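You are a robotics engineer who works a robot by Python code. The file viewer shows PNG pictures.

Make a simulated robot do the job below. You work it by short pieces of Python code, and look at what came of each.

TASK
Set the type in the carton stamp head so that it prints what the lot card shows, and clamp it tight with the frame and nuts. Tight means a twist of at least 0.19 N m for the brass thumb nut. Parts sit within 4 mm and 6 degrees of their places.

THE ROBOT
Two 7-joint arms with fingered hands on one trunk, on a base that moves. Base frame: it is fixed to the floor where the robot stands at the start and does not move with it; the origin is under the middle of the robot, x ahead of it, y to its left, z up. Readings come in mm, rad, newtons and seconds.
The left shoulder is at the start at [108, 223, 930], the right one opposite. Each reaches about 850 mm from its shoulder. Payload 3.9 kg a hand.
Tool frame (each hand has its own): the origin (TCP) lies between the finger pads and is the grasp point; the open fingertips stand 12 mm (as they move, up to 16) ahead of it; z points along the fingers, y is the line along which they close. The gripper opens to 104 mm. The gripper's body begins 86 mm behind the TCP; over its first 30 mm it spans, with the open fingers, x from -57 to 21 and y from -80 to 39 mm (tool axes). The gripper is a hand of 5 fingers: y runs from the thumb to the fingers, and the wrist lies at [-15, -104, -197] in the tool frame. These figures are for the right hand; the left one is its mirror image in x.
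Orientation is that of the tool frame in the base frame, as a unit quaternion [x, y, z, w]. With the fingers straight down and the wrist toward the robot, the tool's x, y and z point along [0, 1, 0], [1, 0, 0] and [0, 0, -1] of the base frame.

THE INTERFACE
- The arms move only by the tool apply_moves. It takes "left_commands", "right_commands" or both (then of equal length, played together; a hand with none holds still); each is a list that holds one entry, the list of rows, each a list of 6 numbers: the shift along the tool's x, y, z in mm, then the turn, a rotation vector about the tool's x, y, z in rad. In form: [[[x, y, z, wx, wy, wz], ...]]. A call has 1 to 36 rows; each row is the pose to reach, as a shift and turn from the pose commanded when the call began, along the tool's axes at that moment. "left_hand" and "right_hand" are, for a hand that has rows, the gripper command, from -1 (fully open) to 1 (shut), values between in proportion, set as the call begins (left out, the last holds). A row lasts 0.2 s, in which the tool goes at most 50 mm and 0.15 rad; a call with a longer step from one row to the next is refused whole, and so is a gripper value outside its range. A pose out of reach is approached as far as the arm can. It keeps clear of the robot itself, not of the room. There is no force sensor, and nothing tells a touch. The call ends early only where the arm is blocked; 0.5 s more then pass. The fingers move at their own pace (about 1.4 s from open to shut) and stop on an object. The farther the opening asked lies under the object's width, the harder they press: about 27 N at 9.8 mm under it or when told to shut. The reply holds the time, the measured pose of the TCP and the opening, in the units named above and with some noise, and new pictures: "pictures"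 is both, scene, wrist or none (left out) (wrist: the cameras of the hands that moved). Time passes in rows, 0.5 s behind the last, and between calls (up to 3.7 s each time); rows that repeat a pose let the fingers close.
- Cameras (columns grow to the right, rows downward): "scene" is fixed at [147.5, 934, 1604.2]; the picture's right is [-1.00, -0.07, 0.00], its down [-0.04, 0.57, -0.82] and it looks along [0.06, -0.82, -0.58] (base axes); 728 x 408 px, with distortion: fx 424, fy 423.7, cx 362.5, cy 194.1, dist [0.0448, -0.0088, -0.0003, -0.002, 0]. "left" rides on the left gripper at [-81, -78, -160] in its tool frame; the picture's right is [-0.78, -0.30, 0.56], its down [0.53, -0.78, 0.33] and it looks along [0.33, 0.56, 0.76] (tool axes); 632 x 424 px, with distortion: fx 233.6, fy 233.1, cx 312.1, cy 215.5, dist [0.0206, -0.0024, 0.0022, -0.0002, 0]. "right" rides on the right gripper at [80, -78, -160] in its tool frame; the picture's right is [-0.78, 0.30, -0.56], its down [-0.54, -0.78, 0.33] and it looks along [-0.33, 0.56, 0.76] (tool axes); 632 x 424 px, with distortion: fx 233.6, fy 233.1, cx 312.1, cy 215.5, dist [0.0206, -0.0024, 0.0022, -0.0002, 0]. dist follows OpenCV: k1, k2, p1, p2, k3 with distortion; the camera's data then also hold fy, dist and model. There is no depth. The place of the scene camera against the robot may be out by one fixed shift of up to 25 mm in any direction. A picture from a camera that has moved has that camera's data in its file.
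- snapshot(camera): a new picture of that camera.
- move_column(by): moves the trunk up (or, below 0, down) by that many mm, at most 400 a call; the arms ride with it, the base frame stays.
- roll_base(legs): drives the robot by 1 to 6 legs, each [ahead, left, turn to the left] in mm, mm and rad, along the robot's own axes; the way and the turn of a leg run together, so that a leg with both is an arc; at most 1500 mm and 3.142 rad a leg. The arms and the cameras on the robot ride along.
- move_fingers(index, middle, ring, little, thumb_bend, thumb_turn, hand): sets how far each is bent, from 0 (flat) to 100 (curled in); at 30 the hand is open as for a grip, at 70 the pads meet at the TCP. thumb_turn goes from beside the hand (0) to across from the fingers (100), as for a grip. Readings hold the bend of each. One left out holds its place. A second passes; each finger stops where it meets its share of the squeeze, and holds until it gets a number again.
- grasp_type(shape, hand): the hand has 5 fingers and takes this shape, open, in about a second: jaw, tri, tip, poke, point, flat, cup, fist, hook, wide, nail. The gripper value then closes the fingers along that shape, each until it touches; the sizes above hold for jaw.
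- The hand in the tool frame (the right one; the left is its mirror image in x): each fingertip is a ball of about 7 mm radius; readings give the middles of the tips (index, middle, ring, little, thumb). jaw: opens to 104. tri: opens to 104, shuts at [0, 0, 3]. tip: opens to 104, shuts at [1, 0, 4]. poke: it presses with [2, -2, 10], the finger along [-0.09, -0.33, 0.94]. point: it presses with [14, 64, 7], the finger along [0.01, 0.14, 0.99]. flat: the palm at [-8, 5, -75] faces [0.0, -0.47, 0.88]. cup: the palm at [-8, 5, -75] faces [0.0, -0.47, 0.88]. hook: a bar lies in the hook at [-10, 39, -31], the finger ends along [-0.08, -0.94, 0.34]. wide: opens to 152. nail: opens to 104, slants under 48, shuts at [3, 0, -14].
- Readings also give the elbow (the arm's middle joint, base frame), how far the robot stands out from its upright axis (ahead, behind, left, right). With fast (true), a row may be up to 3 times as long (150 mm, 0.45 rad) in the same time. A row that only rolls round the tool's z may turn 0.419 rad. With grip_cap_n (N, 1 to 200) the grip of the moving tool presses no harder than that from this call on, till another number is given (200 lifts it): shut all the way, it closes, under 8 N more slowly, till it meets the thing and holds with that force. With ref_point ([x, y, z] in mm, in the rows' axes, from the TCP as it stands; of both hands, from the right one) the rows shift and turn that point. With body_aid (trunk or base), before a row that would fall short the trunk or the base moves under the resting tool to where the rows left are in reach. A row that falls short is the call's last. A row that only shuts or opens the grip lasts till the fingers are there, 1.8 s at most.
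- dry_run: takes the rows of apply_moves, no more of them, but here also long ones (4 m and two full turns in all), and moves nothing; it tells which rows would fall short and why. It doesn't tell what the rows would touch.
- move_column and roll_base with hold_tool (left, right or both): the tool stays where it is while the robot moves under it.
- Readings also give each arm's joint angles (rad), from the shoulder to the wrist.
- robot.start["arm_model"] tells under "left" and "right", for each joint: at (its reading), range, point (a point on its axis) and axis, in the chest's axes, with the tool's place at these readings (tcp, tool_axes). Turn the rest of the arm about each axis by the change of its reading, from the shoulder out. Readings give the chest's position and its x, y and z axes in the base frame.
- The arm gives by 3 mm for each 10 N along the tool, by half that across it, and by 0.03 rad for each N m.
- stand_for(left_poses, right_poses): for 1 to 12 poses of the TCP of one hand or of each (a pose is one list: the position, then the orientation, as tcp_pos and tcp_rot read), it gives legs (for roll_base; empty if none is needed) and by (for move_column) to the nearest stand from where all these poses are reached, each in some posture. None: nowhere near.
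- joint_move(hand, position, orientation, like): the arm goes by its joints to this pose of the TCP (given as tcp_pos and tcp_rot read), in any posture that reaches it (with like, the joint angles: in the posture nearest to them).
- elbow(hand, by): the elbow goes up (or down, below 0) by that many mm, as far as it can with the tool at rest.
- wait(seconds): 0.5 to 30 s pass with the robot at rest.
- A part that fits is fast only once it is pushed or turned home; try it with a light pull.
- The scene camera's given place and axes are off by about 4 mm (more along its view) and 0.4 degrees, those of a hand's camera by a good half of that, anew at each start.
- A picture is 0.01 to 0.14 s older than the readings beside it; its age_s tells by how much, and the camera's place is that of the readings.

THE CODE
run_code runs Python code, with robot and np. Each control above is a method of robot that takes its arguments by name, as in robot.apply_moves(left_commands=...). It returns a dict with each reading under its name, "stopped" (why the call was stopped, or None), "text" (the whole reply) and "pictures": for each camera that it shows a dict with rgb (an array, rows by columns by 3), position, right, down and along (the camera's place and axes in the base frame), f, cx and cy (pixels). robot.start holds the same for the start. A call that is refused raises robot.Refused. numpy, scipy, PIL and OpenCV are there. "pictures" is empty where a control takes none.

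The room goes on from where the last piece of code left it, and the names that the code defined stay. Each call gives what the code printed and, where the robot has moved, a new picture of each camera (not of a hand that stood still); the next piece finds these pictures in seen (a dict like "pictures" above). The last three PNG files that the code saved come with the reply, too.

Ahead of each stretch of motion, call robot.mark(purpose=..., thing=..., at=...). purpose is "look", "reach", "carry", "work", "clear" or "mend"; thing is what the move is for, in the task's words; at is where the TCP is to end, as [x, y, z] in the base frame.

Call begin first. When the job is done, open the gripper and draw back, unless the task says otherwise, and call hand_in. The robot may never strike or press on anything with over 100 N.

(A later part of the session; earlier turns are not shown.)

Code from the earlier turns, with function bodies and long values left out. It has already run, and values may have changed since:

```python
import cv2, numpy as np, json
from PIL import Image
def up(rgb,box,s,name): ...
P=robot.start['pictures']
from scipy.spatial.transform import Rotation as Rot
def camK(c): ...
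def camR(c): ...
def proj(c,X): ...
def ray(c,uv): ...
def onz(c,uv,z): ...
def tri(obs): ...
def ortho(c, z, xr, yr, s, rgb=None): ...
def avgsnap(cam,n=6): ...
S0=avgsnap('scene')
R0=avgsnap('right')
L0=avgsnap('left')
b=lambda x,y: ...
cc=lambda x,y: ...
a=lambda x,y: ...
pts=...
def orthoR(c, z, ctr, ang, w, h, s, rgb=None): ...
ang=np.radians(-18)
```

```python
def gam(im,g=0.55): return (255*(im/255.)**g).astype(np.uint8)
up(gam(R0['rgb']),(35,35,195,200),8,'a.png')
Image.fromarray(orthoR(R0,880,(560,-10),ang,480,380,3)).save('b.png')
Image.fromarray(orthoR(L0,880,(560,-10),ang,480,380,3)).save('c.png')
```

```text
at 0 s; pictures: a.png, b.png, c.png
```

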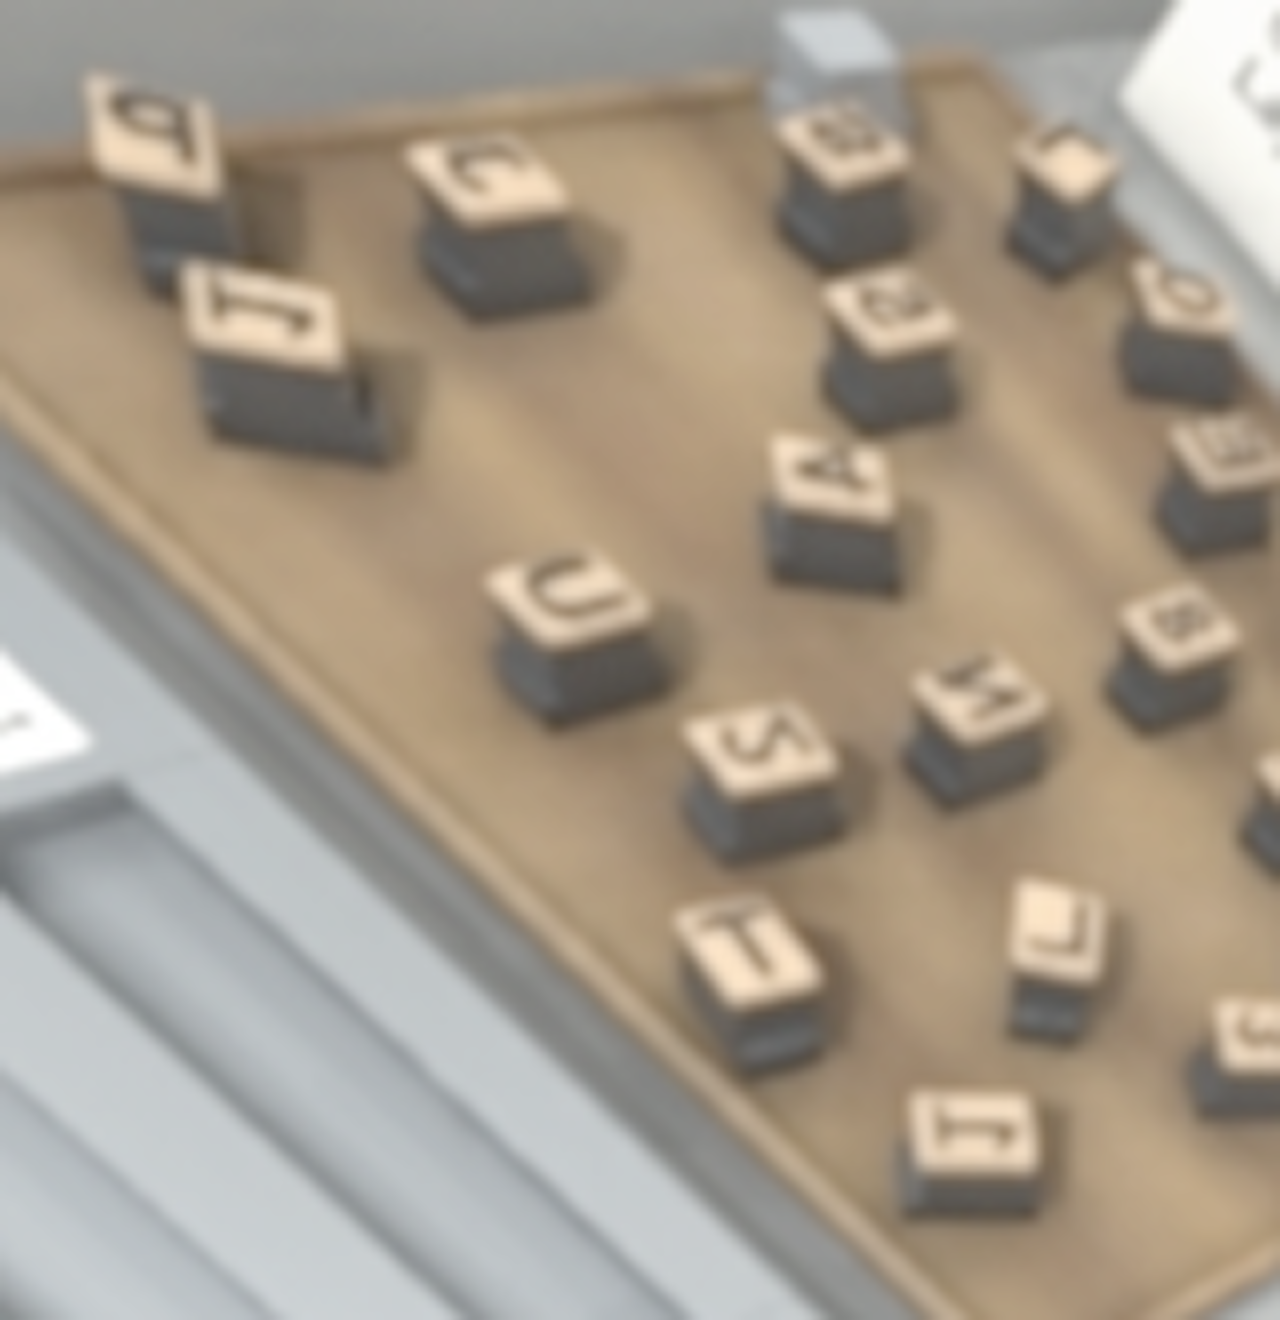

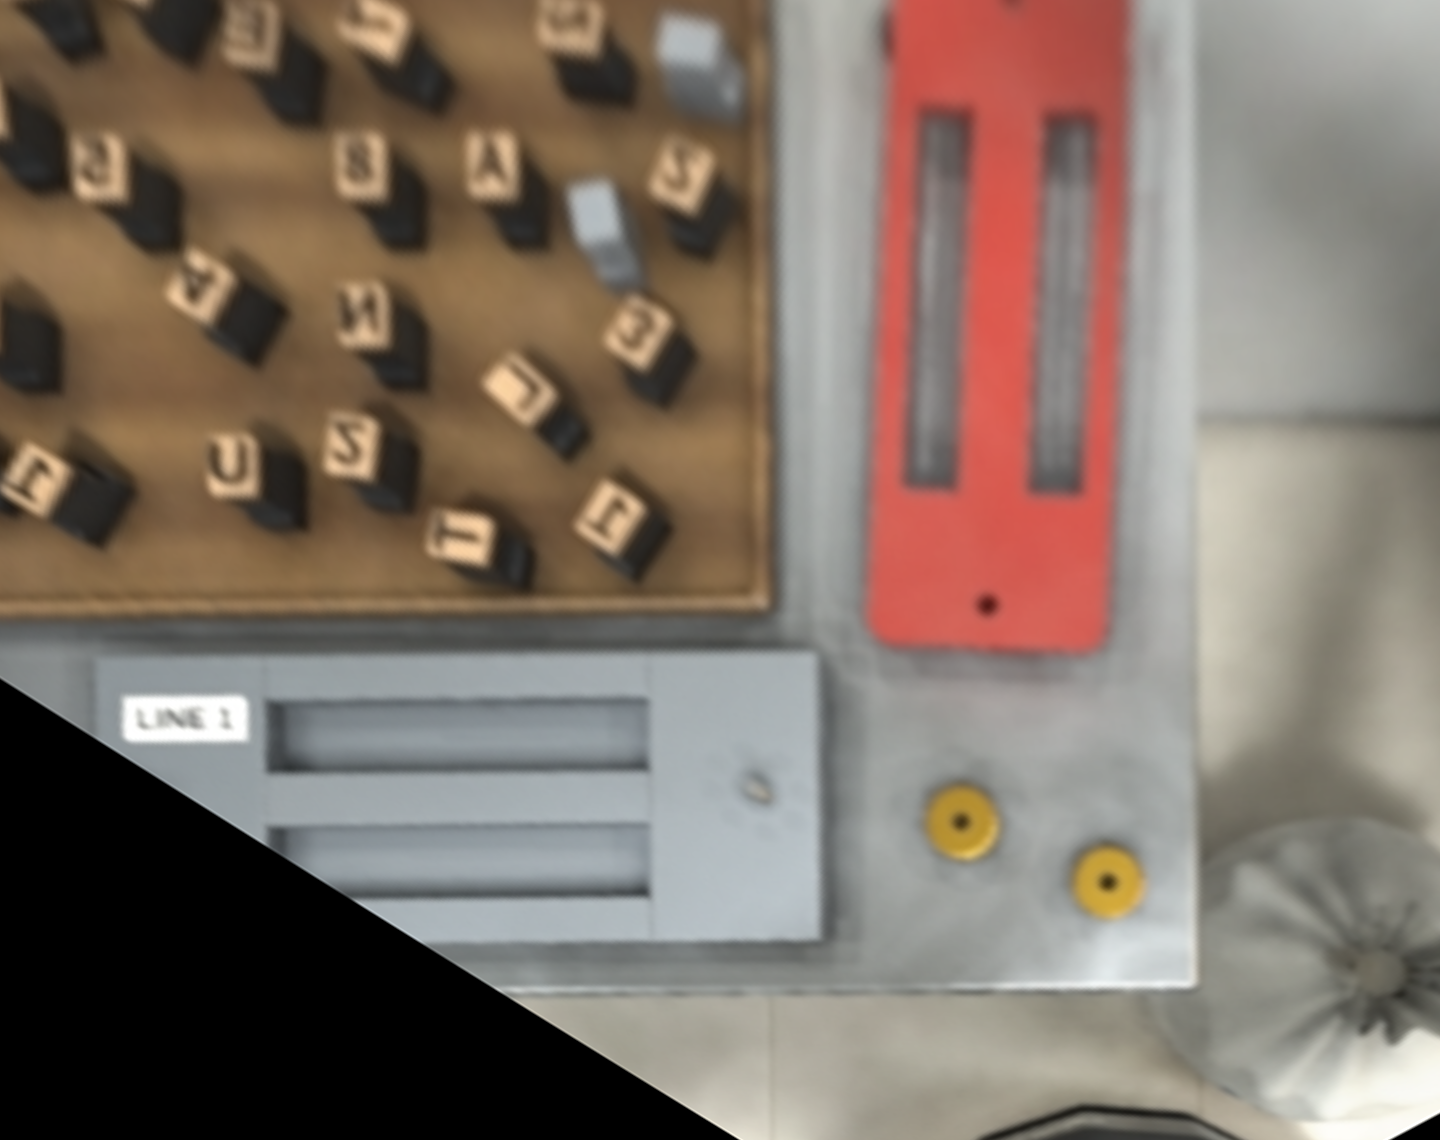

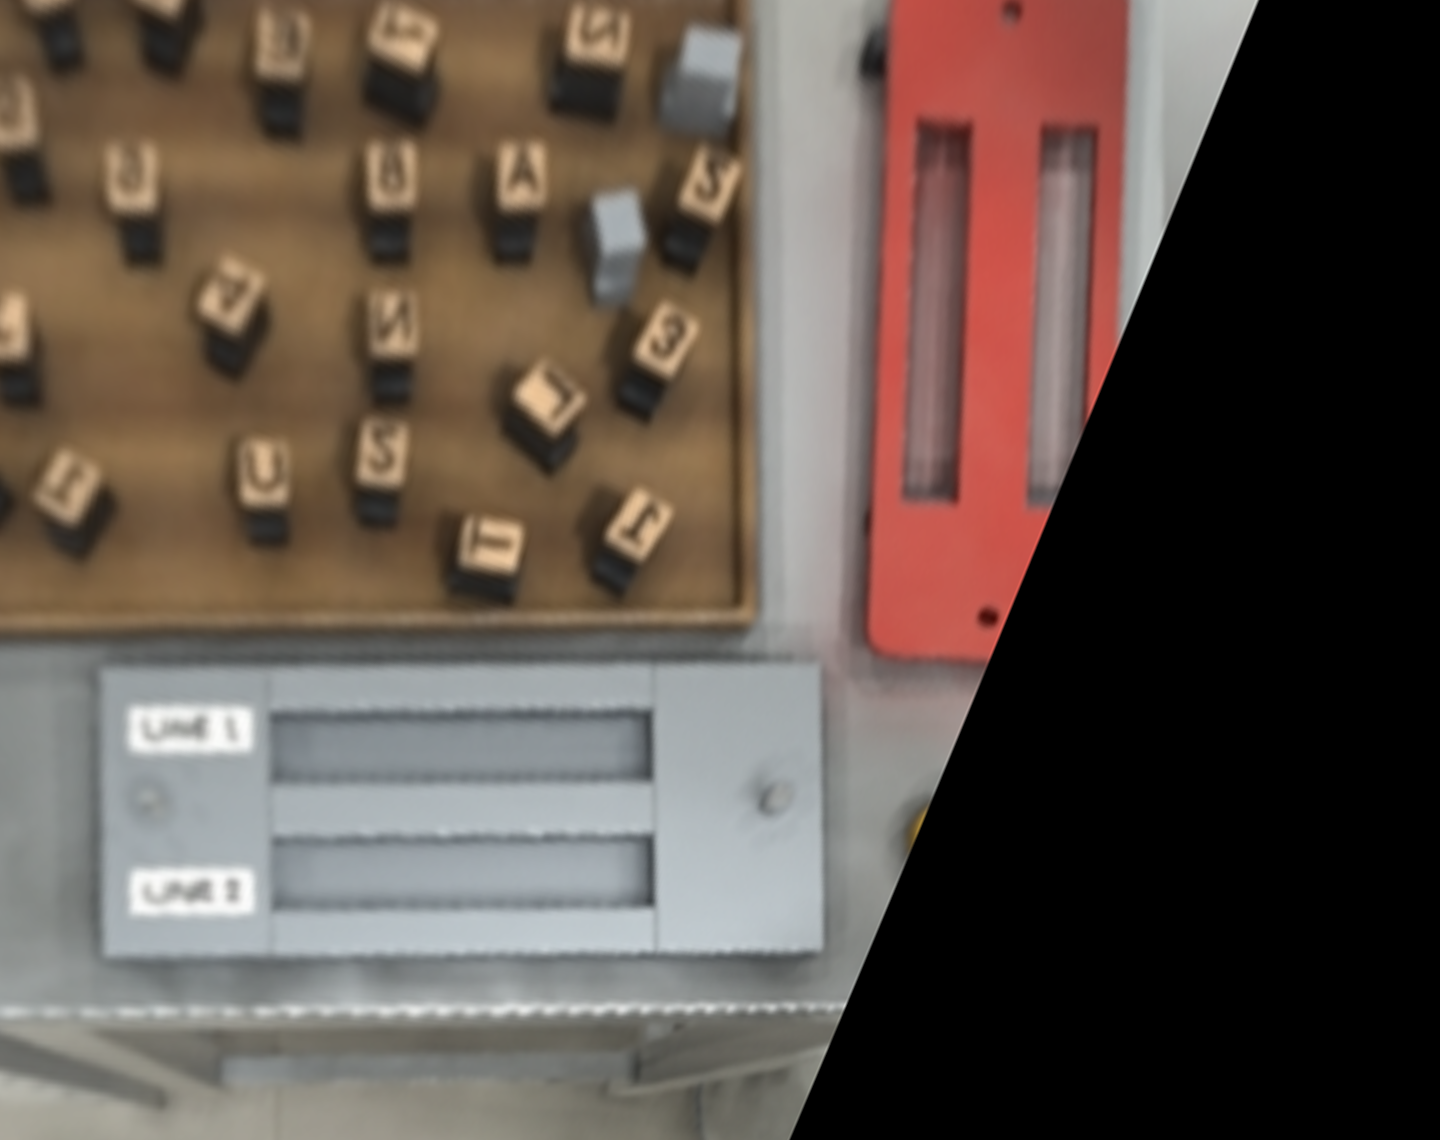

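```python
AM=robot.start['arm_model']
def fk(side,q,chestp,chestR,full=False):
    m=AM[side]; T=np.eye(4); pts=[]
    for i in range(7):
        p=np.array(m['point'][i]); ax=np.array(m['axis'][i]); ax=ax/np.linalg.norm(ax)
        pts.append(T[:3,:3]@p+T[:3,3])
        R=Rot.from_rotvec(ax*(q[i]-m['at'][i])).as_matrix()
        A=np.eye(4); A[:3,:3]=R; A[:3,3]=p-R@p
        T=T@A
    p=T[:3,:3]@np.array(m['tcp'])+T[:3,3]; R=T[:3,:3]@np.array(m['tool_axes']).T
    if full: return chestp+chestR@p, chestR@R, [chestp+chestR@x for x in pts]
    return chestp+chestR@p, chestR@R
st=robot.start
cp=np.array(st['chest position']); cR=np.array(st['chest axes']).T
for s in ('left','right'):
    p,R,pts=fk(s,st[s+'_joint angles'],cp,cR,True); print(p.round(1),R.round(3),np.round(pts))
ANG=np.radians(-18)
def Rdown(yaw,tilt=0):
    # yaw in deg relative to the bench's wall direction
    R0_=np.array([[0,1,0],[1,0,0],[0,0,-1.]]).T
    return Rot.from_euler('z',ANG+np.radians(yaw)).as_matrix()@R0_@Rot.from_euler('x',np.radians(tilt)).as_matrix()
def pose(p,R): return list(map(float,p))+list(map(float,Rot.from_matrix(R).as_quat()))
import time
for side in ('right','left'):
  for yaws in ([0],[-45,0,90],[-60,0,150],[-150,0,60]):
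    ps=[pose([510,80,895],Rdown(0))]+[pose([690,60,895],Rdown(y)) for y in yaws]
    r=robot.stand_for(**{side+'_poses':ps}); print(side,yaws,r['text'] if isinstance(r,dict) else r)
```

```text
[ 488.6  242.5 1184. ] [[ 0.003  1.     0.002]
 [ 1.    -0.003 -0.   ]
 [-0.     0.002 -1.   ]] [[ 106.  154.  929.]
 [ 106.  223.  929.]
 [ 157.  283.  988.]
 [ 280.  407. 1139.]
 [ 319.  370. 1222.]
 [ 384.  258. 1381.]
 [ 417.  258. 1337.]]
[ 475.8 -163.6 1130.3] [[ 0.001  1.     0.003]
 [ 1.    -0.001  0.002]
 [ 0.001  0.003 -1.   ]] [[ 106. -153.  929.]
 [ 106. -223.  929.]
 [ 167. -278.  983.]
 [ 313. -392. 1120.]
 [ 340. -332. 1193.]
 [ 371. -179. 1327.]
 [ 404. -179. 1283.]]
right [0] legs: [[75.0, 75.0, 0.0]]
by: 0.0
right [-45, 0, 90] legs: [[75.0, 75.0, 0.0], [0.0, 0.0, 0.262]]
by: 0.0
right [-60, 0, 150] legs: [[75.0, 75.0, 0.0], [0.0, 0.0, 0.524]]
by: 0.0
right [-150, 0, 60] legs: [[150.0, 225.0, 0.0]]
by: 0.0
left [0] legs: [[0.0, 0.0, -0.262]]
by: 0.0
left [-45, 0, 90] legs: [[0.0, 0.0, -0.524]]
by: 0.0
left [-60, 0, 150] legs: [[0.0, 0.0, -1.047]]
by: 0.0
left [-150, 0, 60] legs: [[150.0, 150.0, 0.0], [0.0, 0.0, -0.524]]
by: 0.0
at 0 s; pictures: scene
```

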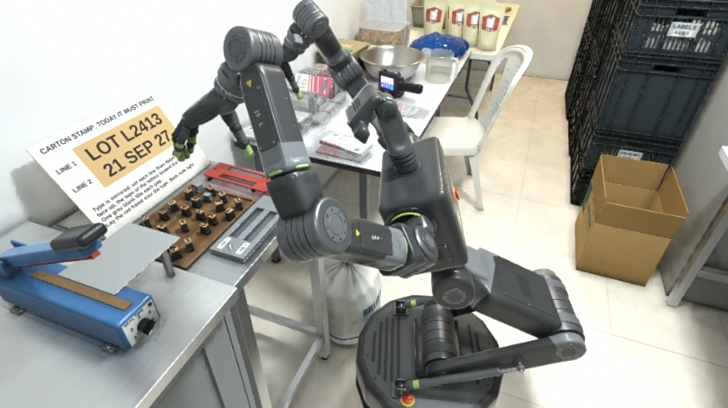

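```python
# bench frame: u along wall direction (away from robot), v to the left
def B(p):
    p=np.asarray(p,float); c,s=np.cos(ANG),np.sin(ANG)
    o=p.copy(); o[...,0]=c*p[...,0]+s*p[...,1]; o[...,1]=-s*p[...,0]+c*p[...,1]; return o
def W(p):
    p=np.asarray(p,float); c,s=np.cos(ANG),np.sin(ANG)
    o=p.copy(); o[...,0]=c*p[...,0]-s*p[...,1]; o[...,1]=s*p[...,0]+c*p[...,1]; return o
# scene cam shift
sp={'head far left':(a(953,848),cc(412,930)),'head near left':(a(1115,893),cc(460,1128)),'tray near left':(a(833,943),cc(283,932))}
for k,(u1,u2) in sp.items():
    z=880 if 'head' in k else 870
    print(k,B(onz(S0,u1,z)).round(),B(onz(L0,u2,z)).round())
S0c=dict(S0); 
d=np.mean([onz(L0,u2,880 if 'head' in k else 870)-onz(S0,u1,880 if 'head' in k else 870) for k,(u1,u2) in sp.items()],0); print(d)
S0c['position']=S0['position']+d
for k,o in {'plate near right':[(S0c,a(800,788)),(L0,cc(165,935))],'plate far right':[(S0c,a(557,712)),(L0,cc(143,680))],'card top left':[(S0c,a(28,345)),(L0,cc(38,122))],'card bottom left':[(R0,b(700,188)),(L0,cc(243,570))],'card bottom right':[(R0,b(1200,765)),(L0,cc(1097,185))],'plate foot':[(S0c,a(755,980)),(L0,cc(160,985))],'side table corner':[(S0c,a(1087,1040)),(L0,np.array([363.,315]))]}.items():
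    X,e=tri(o); print(k,B(X).round(),e)
print('bench corner',B(onz(R0,b(617,1390),862)))
print('tray',[B(x).round() for x in ([545.3,-19.4,869.6],[754.3,-86,871.2],[631.9,254.6,870.5])])
print('floor: base front', B(onz(R0,[60,352],300)), onz(R0,[60,352],300))
up(S0['rgb'],(150,180,520,408),4,'a.png')
```

```text
head far left [498. 344. 880.] [502. 370. 880.]
head near left [405. 341. 880.] [407. 369. 880.]
tray near left [517. 411. 870.] [521. 437. 870.]
[11.14891106 24.42177946  0.        ]
plate near right [489. 452. 989.] [array([0.5, 0.2]), array([-0.4, -0.5])]
plate far right [627. 450. 988.] [array([0.7, 0.4]), array([-0.5, -0.6])]
card top left [ 919.  426. 1098.] [array([1.7, 2.3]), array([-1.4, -3.1])]
card bottom left [776. 426. 866.] [array([-0.3,  0.3]), array([-0.1, -0.3])]
card bottom right [773.  27. 867.] [array([-0.7,  0.7]), array([-0.3, -1.3])]
plate foot [496. 496. 910.] [array([1.4, 0.4]), array([-0.9, -1.1])]
side table corner [355. 465. 898.] [array([-1.5, -0.1]), array([1.2, 1.5])]
bench corner [396.17188172   3.21576099 862.        ]
tray [array([525., 150., 870.]), array([744., 151., 871.]), array([522., 437., 870.])]
floor: base front [251.14801595 115.4495873  300.        ] [274.5318416   32.19007727 300.        ]
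at 0 s; pictures: a.png
```

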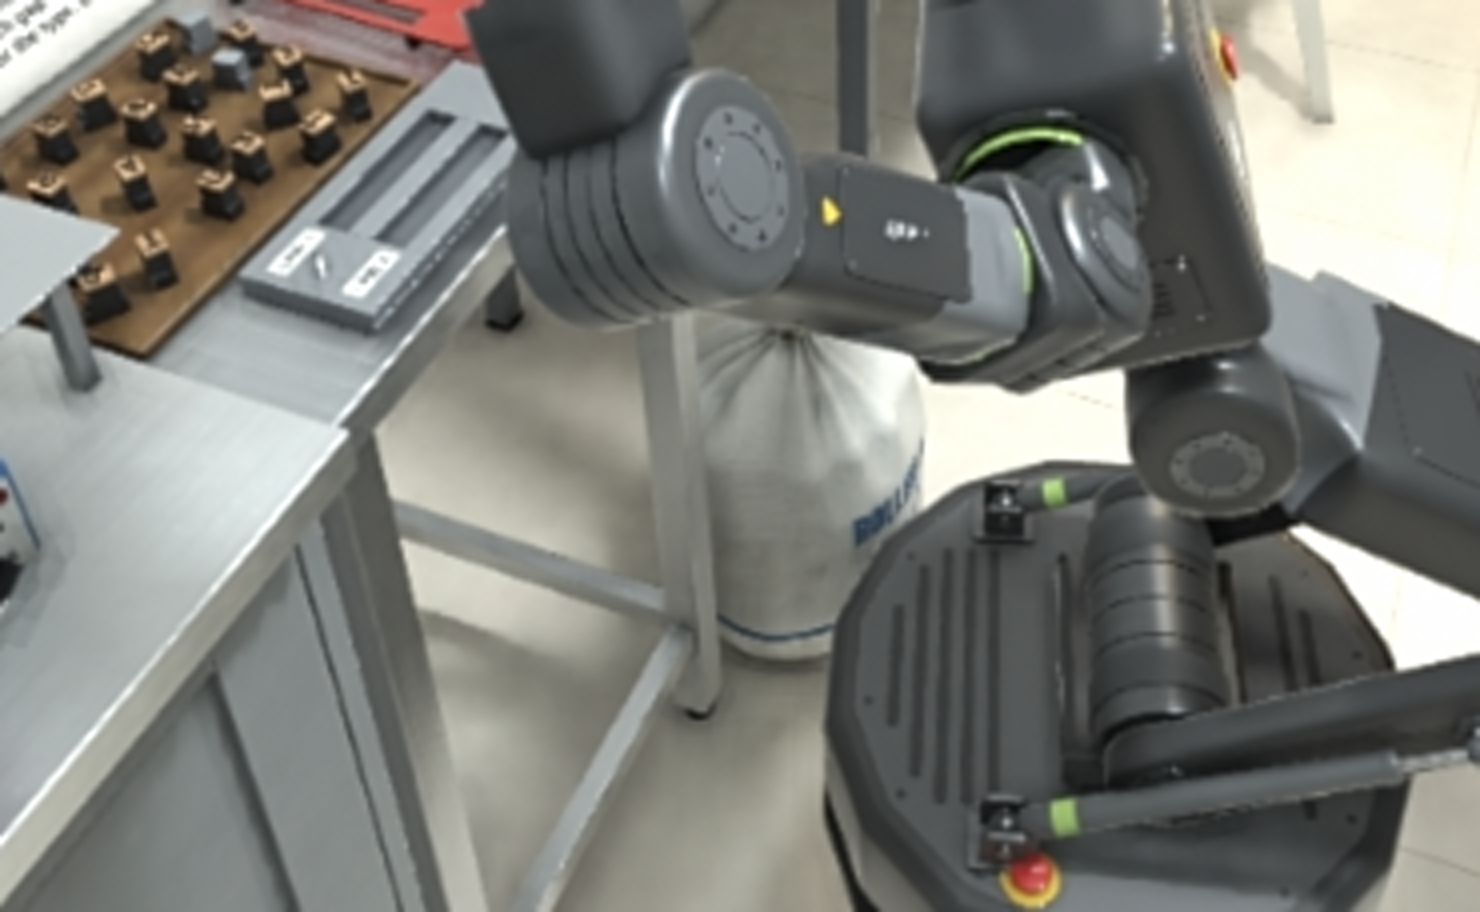

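```python
def rodr(ax,t):
    K=np.array([[0,-ax[2],ax[1]],[ax[2],0,-ax[0]],[-ax[1],ax[0],0]]); return np.eye(3)+np.sin(t)*K+(1-np.cos(t))*K@K
AMn={s:dict(P=np.array(AM[s]['point']),A=np.array(AM[s]['axis'])/np.linalg.norm(AM[s]['axis'],axis=1,keepdims=True),at=np.array(AM[s]['at']),rg=np.array(AM[s]['range']),tcp=np.array(AM[s]['tcp']),ta=np.array(AM[s]['tool_axes']).T) for s in AM}
def fkj(side,q):
    m=AMn[side]; R=np.eye(3); t=np.zeros(3); Ps=[];As=[]
    for i in range(7):
        p=R@m['P'][i]+t; ax=R@m['A'][i]; Ps.append(p); As.append(ax)
        Ri=rodr(ax,q[i]-m['at'][i]); R=Ri@R; t=Ri@(t-p)+p
    p=R@m['tcp']+t; Rt=R@m['ta']; Ps=np.array(Ps); As=np.array(As)
    J=np.vstack([np.cross(As,p-Ps).T,200*As.T])
    return p,Rt,J,Ps
def ik(side,p,R,cp,cR,q0,it=60,marg=0.05):
    m=AMn[side]; pc=cR.T@(p-cp); Rc=cR.T@R; q=np.array(q0,float); lo=m['rg'][:,0]+marg; hi=m['rg'][:,1]-marg; mid=(lo+hi)/2
    for k in range(it):
        pp,RR,J,Ps=fkj(side,q)
        e=np.r_[pc-pp,200*Rot.from_matrix(Rc@RR.T).as_rotvec()]
        n=np.linalg.norm(e)
        if n<0.5 and k>8: break
        if n>60: e*=60/n
        w=np.ones(7)
        for _ in range(3):
            Jw=J*w; Ji=Jw.T@np.linalg.inv(Jw@Jw.T+100*np.eye(6))
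            g=-0.15*((q-mid)/(hi-mid))**5*w
            dq=Ji@e+(np.eye(7)-Ji@Jw)@g
            bad=((q+dq>hi)|(q+dq<lo))&(w>0)
            if not bad.any(): break
            w[bad]=0
        q=np.clip(q+dq*w,lo,hi)
    return q,n,cp+Ps@cR.T
def stand(u,v,head,dz=0,tilt=20.4,dx=0):
    Rz=Rot.from_euler('z',ANG+np.radians(head)).as_matrix()
    return W([u,v,0])+Rz@np.array([76+dx,0,941+dz]), Rz@Rot.from_euler('y',np.radians(tilt)).as_matrix()
def yawrange(side,pB,cp,cR):
    q0,n,_=ik(side,W(pB),Rdown(0),cp,cR,AMn[side]['at'],150)
    if n>2:
        return None
    out=[]
    for sg in (-1,1):
        q=q0; last=0
        for y in range(15,200,15):
            q,n,_=ik(side,W(pB),Rdown(sg*y),cp,cR,q,40)
            if n>2: break
            last=sg*y
        out.append(last)
    return out
t0=time.time()
tp=[[455,250,890],[560,415,890],[725,385,890],[700,170,890],[605,185,890],[440,60,875]]
for stn in [(0,0,18,0),(50,250,18,0),(50,250,0,0),(50,250,18,200),(80,300,0,200),(80,400,0,200),(80,250,40,200),(80,250,18,280)]:
    c1,c2=stand(*stn)
    print(stn,[yawrange('right',p,c1,c2) for p in tp])
print(time.time()-t0)
```

```text
(0, 0, 18, 0) [[-45, 180], None, None, [-45, 90], [-60, 135], [-75, 195]]
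(50, 250, 18, 0) [[-60, 15], [-90, 180], [-60, 120], [-105, 150], [-105, 195], None]
(50, 250, 0, 0) [[-90, 195], [-30, 135], [-15, 75], [-90, 120], [-120, 165], None]
(50, 250, 18, 200) [None, [-75, 195], [-75, 120], [-105, 195], [-75, 195], None]
(80, 300, 0, 200) [None, [-60, 195], [-45, 105], [-120, 180], [-90, 195], None]
(80, 400, 0, 200) [None, [-90, 195], [-90, 120], [-135, 180], [-90, 195], None]
(80, 250, 40, 200) [None, [-30, 195], [-90, 195], [-90, 195], None, None]
(80, 250, 18, 280) [None, [-60, 195], [-90, 135], [-90, 195], [-60, 195], None]
4.388654470443726
at 0 s; pictures: none, as the robot has not moved
```

```python
rng=np.random.default_rng(0)
def iks(side,p,R,cp,cR,n=25):
    m=AMn[side]; out=[]
    for i in range(n):
        q0=rng.uniform(m['rg'][:,0],m['rg'][:,1])
        q,e,Ps=ik(side,p,R,cp,cR,q0,100)
        if e<2: out.append((q,Ps))
    return out
np.set_printoptions(suppress=True,linewidth=200,precision=3)
for stn in [(50,250,18,200),(0,200,18,200),(0,0,18,0)]:
    c1,c2=stand(*stn); print(stn)
    for q,Ps in iks('right',W([455,250,890]),Rdown(0),c1,c2,14): print(q.round(2),B(Ps[3]).round(),B(Ps[5]).round())
```

```text
(50, 250, 18, 200)
(0, 200, 18, 200)
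[ 2.19  0.45 -1.99  2.35  1.02 -1.59  2.27] [ 493.   -7. 1201.] [ 351.  235. 1087.]
[ 2.04  0.5  -1.84  2.35 -2.18  1.72 -0.96] [ 499.  -20. 1156.] [ 351.  235. 1087.]
[ 1.79  0.53 -1.61  2.36 -2.29  1.9  -1.1 ] [ 496.  -31. 1089.] [ 351.  235. 1087.]
(0, 0, 18, 0)
[ 2.4  -0.05 -1.55  1.56  1.43 -1.78  1.86] [ 439.  -55. 1079.] [ 351.  235. 1087.]
[ 2.4  -0.05 -1.55  1.56  1.43 -1.78  1.86] [ 439.  -55. 1078.] [ 351.  235. 1087.]
[ 2.47 -0.05 -1.62  1.56 -1.64  1.71 -1.28] [ 430.  -58. 1095.] [ 351.  235. 1087.]
[ 2.46 -0.05 -1.61  1.56 -1.65  1.72 -1.27] [ 431.  -58. 1093.] [ 350.  234. 1087.]
at 0 s; pictures: none, as the robot has not moved
```

```python
def yawrange(side,pB,cp,cR):
    q0,n,_=ik(side,W(pB),Rdown(0),cp,cR,[2.3,0.3,-1.6,1.7,1.3,-1.7,1.6],100)
    if n>2:
        q0,n,_=ik(side,W(pB),Rdown(45),cp,cR,[2.3,0.3,-1.6,1.7,1.3,-1.7,1.6],100)
        if n>2: return None
        y0=45
    else: y0=0
    out=[]
    for sg in (-1,1):
        q=q0; last=y0
        for y in range(15,200,15):
            q,n,_=ik(side,W(pB),Rdown(y0+sg*y),cp,cR,q,30)
            if n>2: break
            last=y0+sg*y
        out.append(last)
    return out
tp=[[435,200,890],[455,355,890],[455,146,890],[560,415,890],[725,385,890],[700,170,890],[605,185,890],[440,60,875],[630,80,880]]
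t0=time.time()
for stn in [(0,150,18,0),(0,200,18,0),(-30,250,18,0),(0,150,18,150),(-30,220,18,150),(-50,300,18,150),(-50,300,0,150),(-30,400,0,150),(0,400,0,0),(-30,100,40,100),(0,100,30,100)]:
    c1,c2=stand(*stn)
    print(stn,[yawrange('right',p,c1,c2) for p in tp])
print(time.time()-t0)
```

```text
(0, 150, 18, 0) [[-75, 195], [-75, 195], [-75, 195], [-30, 135], [0, 60], [-90, 120], [-105, 165], [45, 240], [-105, 150]]
(0, 200, 18, 0) [[-75, 195], [-105, 195], [-75, 195], [-60, 150], [-30, 75], [-90, 120], [-105, 165], [45, 240], [-105, 150]]
(-30, 250, 18, 0) [[-75, 195], [-105, 195], [-90, 195], [-75, 150], [-30, 75], [-90, 105], [-105, 150], [15, 180], [-105, 135]]
(0, 150, 18, 150) [[-90, 0], [-75, 195], None, [-45, 150], [-15, 75], [-105, 135], [-90, 195], None, [-105, 195]]
(-30, 220, 18, 150) [None, [-90, 195], [45, 240], [-75, 165], [-30, 75], [-105, 120], [-105, 195], None, [-120, 195]]
(-50, 300, 18, 150) [None, [-60, 195], [30, 240], [-105, 180], [-45, 75], [-105, 105], [-120, 195], [30, 225], [-135, 180]]
(-50, 300, 0, 150) [[-105, 195], [-90, 195], [-90, 195], [-45, 120], None, [-75, 75], [-120, 135], [-90, 195], [-120, 105]]
(-30, 400, 0, 150) [[-75, 195], [-105, 195], [-90, 195], [-105, 165], [-45, 60], [-90, 75], [-135, 150], [-105, 195], [-135, 105]]
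(0, 400, 0, 0) [[-105, 195], [-120, 195], [-120, 195], [-90, 150], [-45, 75], [-90, 75], [-120, 120], [-75, 165], [-120, 105]]
(-30, 100, 40, 100) [None, [-60, 195], None, [-75, 165], [-45, 90], [-105, 150], [-90, 195], None, [-105, 195]]
(0, 100, 30, 100) [[-75, 0], [-90, 195], None, [-60, 150], [-30, 90], [-105, 150], [-90, 195], None, [-90, 195]]
9.518762350082397
at 0 s; pictures: none, as the robot has not moved
```

```python
for uv in [(35,272),(125,303)]: print('bar',B(onz(S0c,np.array(uv,float),989)).round())
for uv in [(100,226),(60,238),(5,258)]:
    for z in (1040,1080,1120): print('handle',uv,B(onz(S0c,np.array(uv,float),z)).round())
tp=[[435,200,890],[455,355,890],[455,146,890],[560,415,890],[725,385,890],[705,270,890],[700,170,890],[605,185,890],[440,60,875],[630,80,880]]
for stn in [(0,350,8,0),(0,300,12,0),(30,350,8,0),(30,400,4,0),(50,400,0,0),(20,350,8,60)]:
    c1,c2=stand(*stn)
    print(stn,[yawrange('right',p,c1,c2) for p in tp])
up(L0['rgb'],(150,100,400,350),5,'a.png')
```

```text
bar [676. 636. 989.]
bar [453. 633. 989.]
handle (100, 226) [ 611.  526. 1040.]
handle (100, 226) [ 558.  556. 1080.]
handle (100, 226) [ 504.  587. 1120.]
handle (60, 238) [ 651.  581. 1040.]
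handle (60, 238) [ 595.  608. 1080.]
handle (60, 238) [ 538.  635. 1120.]
handle (5, 258) [ 692.  658. 1040.]
handle (5, 258) [ 632.  679. 1080.]
handle (5, 258) [ 573.  701. 1120.]
(0, 350, 8, 0) [[-90, 195], [-105, 195], [-90, 195], [-90, 165], [-60, 75], [-90, 105], [-105, 105], [-120, 150], [-30, 150], [-120, 120]]
(0, 300, 12, 0) [[-75, 195], [-105, 195], [-90, 195], [-90, 165], [-45, 90], [-90, 105], [-90, 105], [-120, 150], [15, 180], [-120, 135]]
(30, 350, 8, 0) [[45, 240], [-75, 195], [15, 225], [-105, 180], [-60, 105], [-90, 120], [-105, 120], [-120, 165], [15, 135], [-120, 135]]
(30, 400, 4, 0) [[30, 225], [-90, 195], [-60, 195], [-105, 165], [-75, 90], [-90, 105], [-105, 105], [-120, 150], [-30, 120], [-120, 120]]
(50, 400, 0, 0) [[30, 225], [-90, 195], [0, 195], [-105, 180], [-75, 90], [-105, 120], [-105, 105], [-135, 150], [-15, 150], [-120, 135]]
(20, 350, 8, 60) [None, [-90, 195], [45, 240], [-105, 195], [-75, 105], [-105, 120], [-120, 120], [-120, 195], [30, 225], [-135, 150]]
at 0 s; pictures: a.png
```

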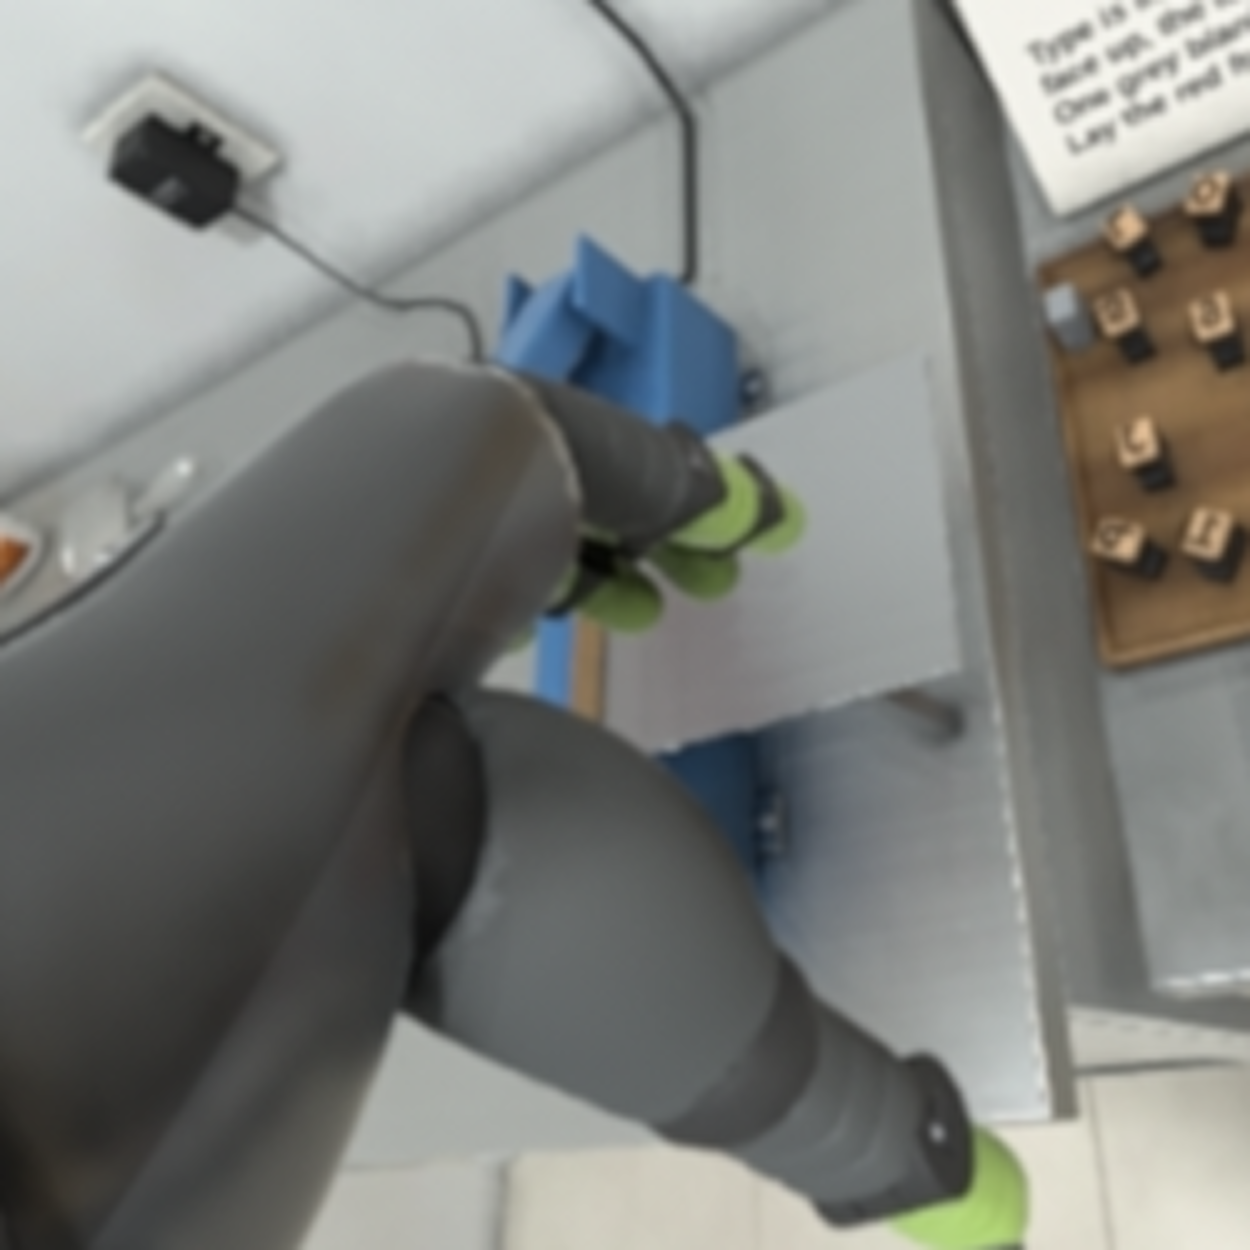

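```python
from scipy.spatial.transform import Slerp
for i in range(3):
    r=robot.snapshot(camera='right'); print({k:v for k,v in r.items() if k not in('pictures','text')})
ST=dict(robot.start)
def upd(r):
    for k,v in r.items():
        if k not in ('pictures','text'): ST[k]=v
    return r
def cur(side='right'):
    return np.array(ST[side+'_tcp_pos'],float),Rot.from_quat(ST[side+'_tcp_rot']).as_matrix()
def rows_from(p0,R0,poses):
    return [[float(x) for x in np.r_[R0.T@(p-p0),Rot.from_matrix(R0.T@R).as_rotvec()]] for p,R in poses]
def line(p0,R0,p1,R1,step=40,astep=0.13,ease=True):
    rv=Rot.from_matrix(R0.T@R1).as_rotvec()
    n=max(np.linalg.norm(p1-p0)/step,np.linalg.norm(rv)/astep)
    n=max(1,int(np.ceil(n*(1.25 if ease else 1))))
    t=np.arange(1,n+1)/n
    if ease: t=0.5*t+0.5*(3*t*t-2*t**3)
    return [(p0+(p1-p0)*s,R0@Rot.from_rotvec(rv*s).as_matrix()) for s in t]
p0,Rl=cur('left')
for tgt in ([300,330,1150],[290,320,1100],[280,330,1050]):
    rows=rows_from(p0,Rl,line(p0,Rl,np.array(tgt,float),Rl))
    print(tgt,robot.dry_run(left_commands=[rows])['text'])
```

```text
{'stopped': None, 'taken': ''}
{'stopped': None, 'taken': ''}
{'stopped': None, 'taken': ''}
[300, 330, 1150] left hand would fall short: row 3, 4, 5, 6, 7 (row 3: joint 1, 6 at its end (1 is at the shoulder); short by 7.0 mm and 0.0 rad; another posture of the arm reaches the last pose; with body_aid the robot looks for a place from which the rows are in reach)
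left fingertips at the last pose, as now bent (base frame): [[357.0, 323.0, 1147.0], [358.0, 340.0, 1146.0], [359.0, 357.0, 1150.0], [356.0, 372.0, 1169.0], [240.0, 330.0, 1148.0]]
[290, 320, 1100] left hand would fall short: row 4, 5, 6, 7, 8 (row 4: joint 1, 6 at its end (1 is at the shoulder); short by 5.0 mm and 0.0 rad; another posture of the arm reaches the last pose; with body_aid the robot looks for a place from which the rows are in reach)
left fingertips at the last pose, as now bent (base frame): [[347.0, 314.0, 1097.0], [348.0, 331.0, 1096.0], [349.0, 348.0, 1100.0], [346.0, 363.0, 1119.0], [230.0, 320.0, 1098.0]]
[280, 330, 1050] left hand would fall short: row 6, 7, 8, 9 (row 6: joint 1, 6 at its end (1 is at the shoulder); short by 25.0 mm and 0.0 rad; another posture of the arm reaches the last pose; with body_aid the robot looks for a place from which the rows are in reach)
left fingertips at the last pose, as now bent (base frame): [[337.0, 324.0, 1047.0], [338.0, 341.0, 1046.0], [339.0, 358.0, 1050.0], [336.0, 373.0, 1069.0], [220.0, 330.0, 1048.0]]
at 0 s; pictures: scene
```

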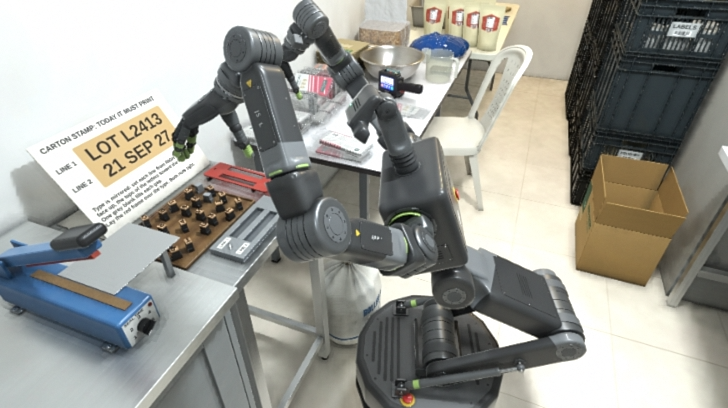

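```python
for tgt,tilt in (([300,420,1100],0),([290,450,1050],0),([300,420,1100],15),([300,400,1080],20),([280,450,1000],0)):
    R1=Rot.from_euler('y',-np.radians(tilt)).as_matrix()@Rl
    rows=rows_from(p0,Rl,line(p0,Rl,np.array(tgt,float),R1))
    print(tgt,tilt,robot.dry_run(left_commands=[rows])['text'])
```

```text
[300, 420, 1100] 0 left hand would fall short: row 5, 6, 7, 8, 9 (row 5: joint 1, 6 at its end (1 is at the shoulder); short by 39.0 mm and 0.0 rad; another posture of the arm reaches the last pose; with body_aid the robot looks for a place from which the rows are in reach)
left fingertips at the last pose, as now bent (base frame): [[357.0, 414.0, 1097.0], [358.0, 431.0, 1096.0], [359.0, 448.0, 1100.0], [356.0, 463.0, 1119.0], [240.0, 420.0, 1098.0]]
[290, 450, 1050] 0 left hand would fall short: row 6, 7, 8, 9, 10 (row 6: joint 1, 6 at its end (1 is at the shoulder); short by 41.0 mm and 0.0 rad; another posture of the arm reaches the last pose; with body_aid the robot looks for a place from which the rows are in reach)
left fingertips at the last pose, as now bent (base frame): [[347.0, 444.0, 1047.0], [348.0, 461.0, 1046.0], [349.0, 478.0, 1050.0], [346.0, 493.0, 1069.0], [230.0, 450.0, 1048.0]]
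[300, 420, 1100] 15 left hand would fall short: row 6, 7, 8, 9 (row 6: joint 1, 6 at its end (1 is at the shoulder); short by 12.0 mm and 0.0 rad; another posture of the arm reaches the last pose; with body_aid the robot looks for a place from which the rows are in reach)
left fingertips at the last pose, as now bent (base frame): [[356.0, 414.0, 1112.0], [357.0, 431.0, 1111.0], [357.0, 448.0, 1116.0], [349.0, 463.0, 1133.0], [243.0, 420.0, 1083.0]]
[300, 400, 1080] 20 every row is in reach
left fingertips at the last pose, as now bent (base frame): [[355.0, 394.0, 1097.0], [356.0, 411.0, 1096.0], [356.0, 428.0, 1101.0], [346.0, 443.0, 1117.0], [244.0, 400.0, 1058.0]]
[280, 450, 1000] 0 left hand would fall short: row 7, 8, 9, 10, 11 (row 7: joint 1, 6 at its end (1 is at the shoulder); short by 20.0 mm and 0.0 rad; another posture of the arm reaches the last pose; with body_aid the robot looks for a place from which the rows are in reach)
left fingertips at the last pose, as now bent (base frame): [[337.0, 444.0, 997.0], [338.0, 461.0, 996.0], [339.0, 478.0, 1000.0], [336.0, 493.0, 1019.0], [220.0, 450.0, 998.0]]
at 0 s; pictures: scene
```

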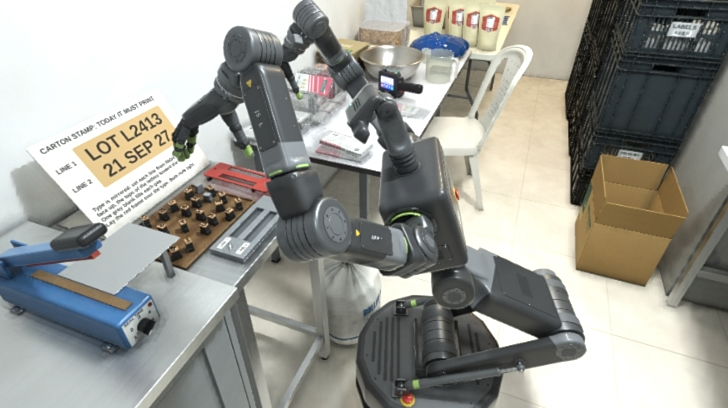

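```python
R1=Rot.from_euler('y',-np.radians(20)).as_matrix()@Rl
rows=rows_from(p0,Rl,line(p0,Rl,np.array([300.,400,1080]),R1))
robot.mark(purpose='clear',thing='left hand, clear of the sealer',at=[300,400,1080])
r=upd(robot.apply_moves(left_commands=[rows])); print(r['text'])
if r['stopped'] is None:
    tgt=W([0,360,0])[:2]-np.array(r['robot x, y, heading'][:2]); th=np.radians(7-18)
    V=np.array([[np.sin(th),-(1-np.cos(th))],[1-np.cos(th),np.sin(th)]])/th
    al=np.linalg.solve(V,tgt); print(al)
    robot.mark(purpose='reach',thing='type in the tray',at=list(map(float,W([497,256,1129]))))
    r=upd(robot.roll_base(legs=[[float(al[0]),float(al[1]),float(th)]])); print(r['text'])
```

```text
time_s: 2.5
left_tcp_pos: [300.8, 399.8, 1077.8]
left_tcp_rot: [0.697, 0.696, 0.124, 0.122]
left_finger_gap: 103.6
left_shape: jaw
left_bend: [30.0, 30.0, 30.0, 30.0, 30.0, 97.0]
left_fingertips: [[-6.5, 57.4, 2.6], [10.3, 58.9, 3.7], [28.0, 59.7, 0.4], [43.2, 57.3, -19.8], [0.1, -59.3, 1.6]]
left_joint angles: [2.824, 1.543, -0.981, 2.077, 1.827, -2.004, 0.588]
left_elbow: [113.8, 549.7, 958.5]
right_tcp_pos: [481.6, -162.7, 1127.3]
right_tcp_rot: [0.707, 0.707, -0.002, -0.001]
right_finger_gap: 103.7
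right_shape: jaw
right_bend: [30.0, 30.0, 30.0, 30.0, 30.0, 97.0]
right_fingertips: [[6.3, 58.1, 2.6], [-11.0, 58.3, 3.8], [-27.4, 59.1, -0.4], [-42.4, 56.9, -18.6], [0.2, -58.2, 2.5]]
right_joint angles: [2.632, 0.6, -1.173, 1.543, 1.62, -2.007, 0.967]
right_elbow: [316.5, -395.2, 1122.1]
left joints allow a turn about the tool's z of: [1.396, 0.0]
trunk travel left (down, up): [-75.0, 316.0]
robot x, y, heading: [-0.0, 1.9, 0.0]
stands out: [557.0, 452.0, 617.0, 469.0]
chest position: [71.7, 0.5, 944.5]
chest axes: [[0.9388, -0.0004, -0.3445], [0.0, 1.0, -0.0011], [0.3445, 0.001, 0.9388]]
[ 78.22  350.113]
time_s: 5.3
left_tcp_pos: [483.7, 676.9, 1077.0]
left_tcp_rot: [0.76, 0.626, 0.11, 0.133]
left_finger_gap: 103.6
left_shape: jaw
left_bend: [30.0, 30.0, 30.0, 30.0, 30.0, 97.0]
left_fingertips: [[-6.5, 57.4, 2.6], [10.3, 58.9, 3.7], [28.0, 59.7, 0.4], [43.2, 57.3, -19.8], [0.1, -59.3, 1.6]]
left_joint angles: [2.824, 1.543, -0.981, 2.077, 1.826, -2.004, 0.588]
left_elbow: [331.7, 857.2, 960.2]
right_tcp_pos: [552.2, 91.1, 1127.8]
right_tcp_rot: [0.772, 0.636, -0.003, 0.0]
right_finger_gap: 103.7
right_shape: jaw
right_bend: [30.0, 30.0, 30.0, 30.0, 30.0, 97.0]
right_fingertips: [[6.3, 58.1, 2.6], [-11.0, 58.3, 3.8], [-27.4, 59.1, -0.4], [-42.4, 56.9, -18.6], [0.2, -58.2, 2.5]]
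right_joint angles: [2.634, 0.599, -1.173, 1.545, 1.62, -2.009, 0.969]
right_elbow: [346.3, -107.1, 1121.3]
trunk travel left (down, up): [-76.0, 315.0]
robot x, y, heading: [111.4, 339.9, -0.193]
stands out: [557.0, 452.0, 618.0, 468.0]
chest position: [181.5, 329.3, 944.6]
chest axes: [[0.9213, -0.1802, -0.3445], [0.1913, 0.9815, -0.0017], [0.3385, -0.0643, 0.9388]]
at 5 s; pictures: scene, right, left
```

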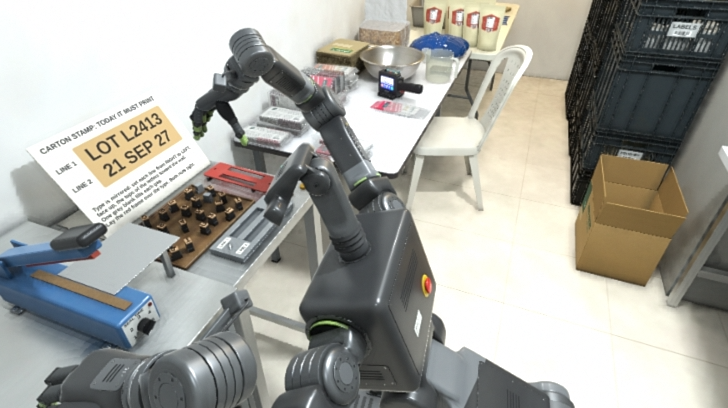

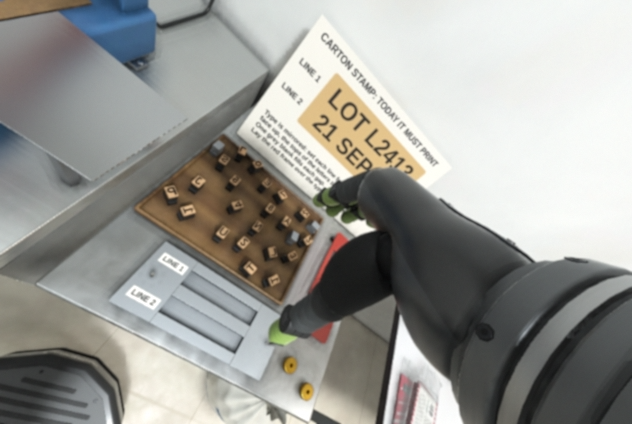

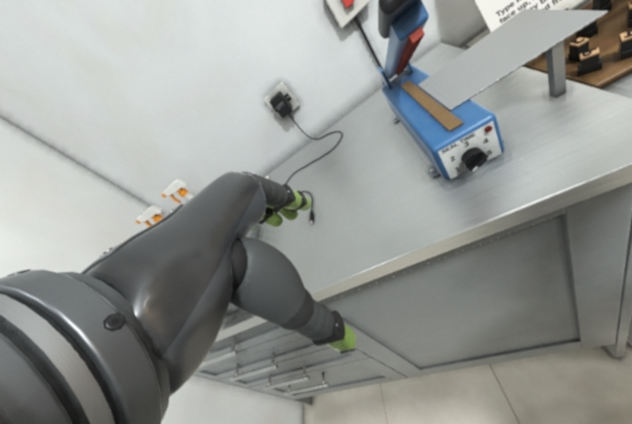

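```python
VIEWS=[]
def grab(n=4,tag=''):
    c=avgsnap('right',n); c.pop('all'); c['tcp'],c['R']=cur(); c['tag']=tag; c['tips']=np.array(ST['right_fingertips']); VIEWS.append(c); return c
R0['tcp']=np.array(robot.start['right_tcp_pos']); R0['R']=Rot.from_quat(robot.start['right_tcp_rot']).as_matrix(); R0['tag']='start'; VIEWS.append(R0)
V1=grab(6,'after roll'); L1=avgsnap('left',4); S1=avgsnap('scene',6)
for c in (R0,V1): print(c['R'].T@(c['position']-c['tcp']), camR(c)@c['R'])
robot.mark(purpose='reach',thing='type L',at=list(map(float,W([589,223,890]))))
r=upd(robot.grasp_type(shape='tip',hand='right')); print({k:v for k,v in r.items() if k.startswith('right')})
V2=grab(6,'tip')
Image.fromarray(orthoR(V1,896,(690,85),ang,340,260,4)).save('a.png')
up(V2['rgb'],(200,120,480,400),4,'b.png')
```

```text
[  80.475  -79.225 -159.002] [[-0.778  0.295 -0.555]
 [-0.533 -0.778  0.334]
 [-0.333  0.555  0.762]]
[  79.381  -77.168 -161.676] [[-0.778  0.293 -0.555]
 [-0.532 -0.778  0.335]
 [-0.334  0.556  0.761]]
{'right_tcp_pos': [551.5, 88.7, 1129.2], 'right_tcp_rot': [0.772, 0.636, -0.001, 0.0], 'right_finger_gap': 97.8, 'right_shape': 'tip', 'right_bend': [31.0, 90.0, 93.0, 92.0, 33.0, 97.0], 'right_fingertips': [[-0.1, 58.7, 2.0], [-8.9, -2.3, -43.0], [-25.0, -7.2, -52.0], [-35.6, -8.3, -55.7], [0.2, -58.2, 2.5]], 'right_joint angles': [2.634, 0.6, -1.173, 1.545, 1.62, -2.009, 0.969], 'right_elbow': [345.7, -103.2, 1122.4]}
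at 10 s; pictures: scene, right, a.png, b.png
```

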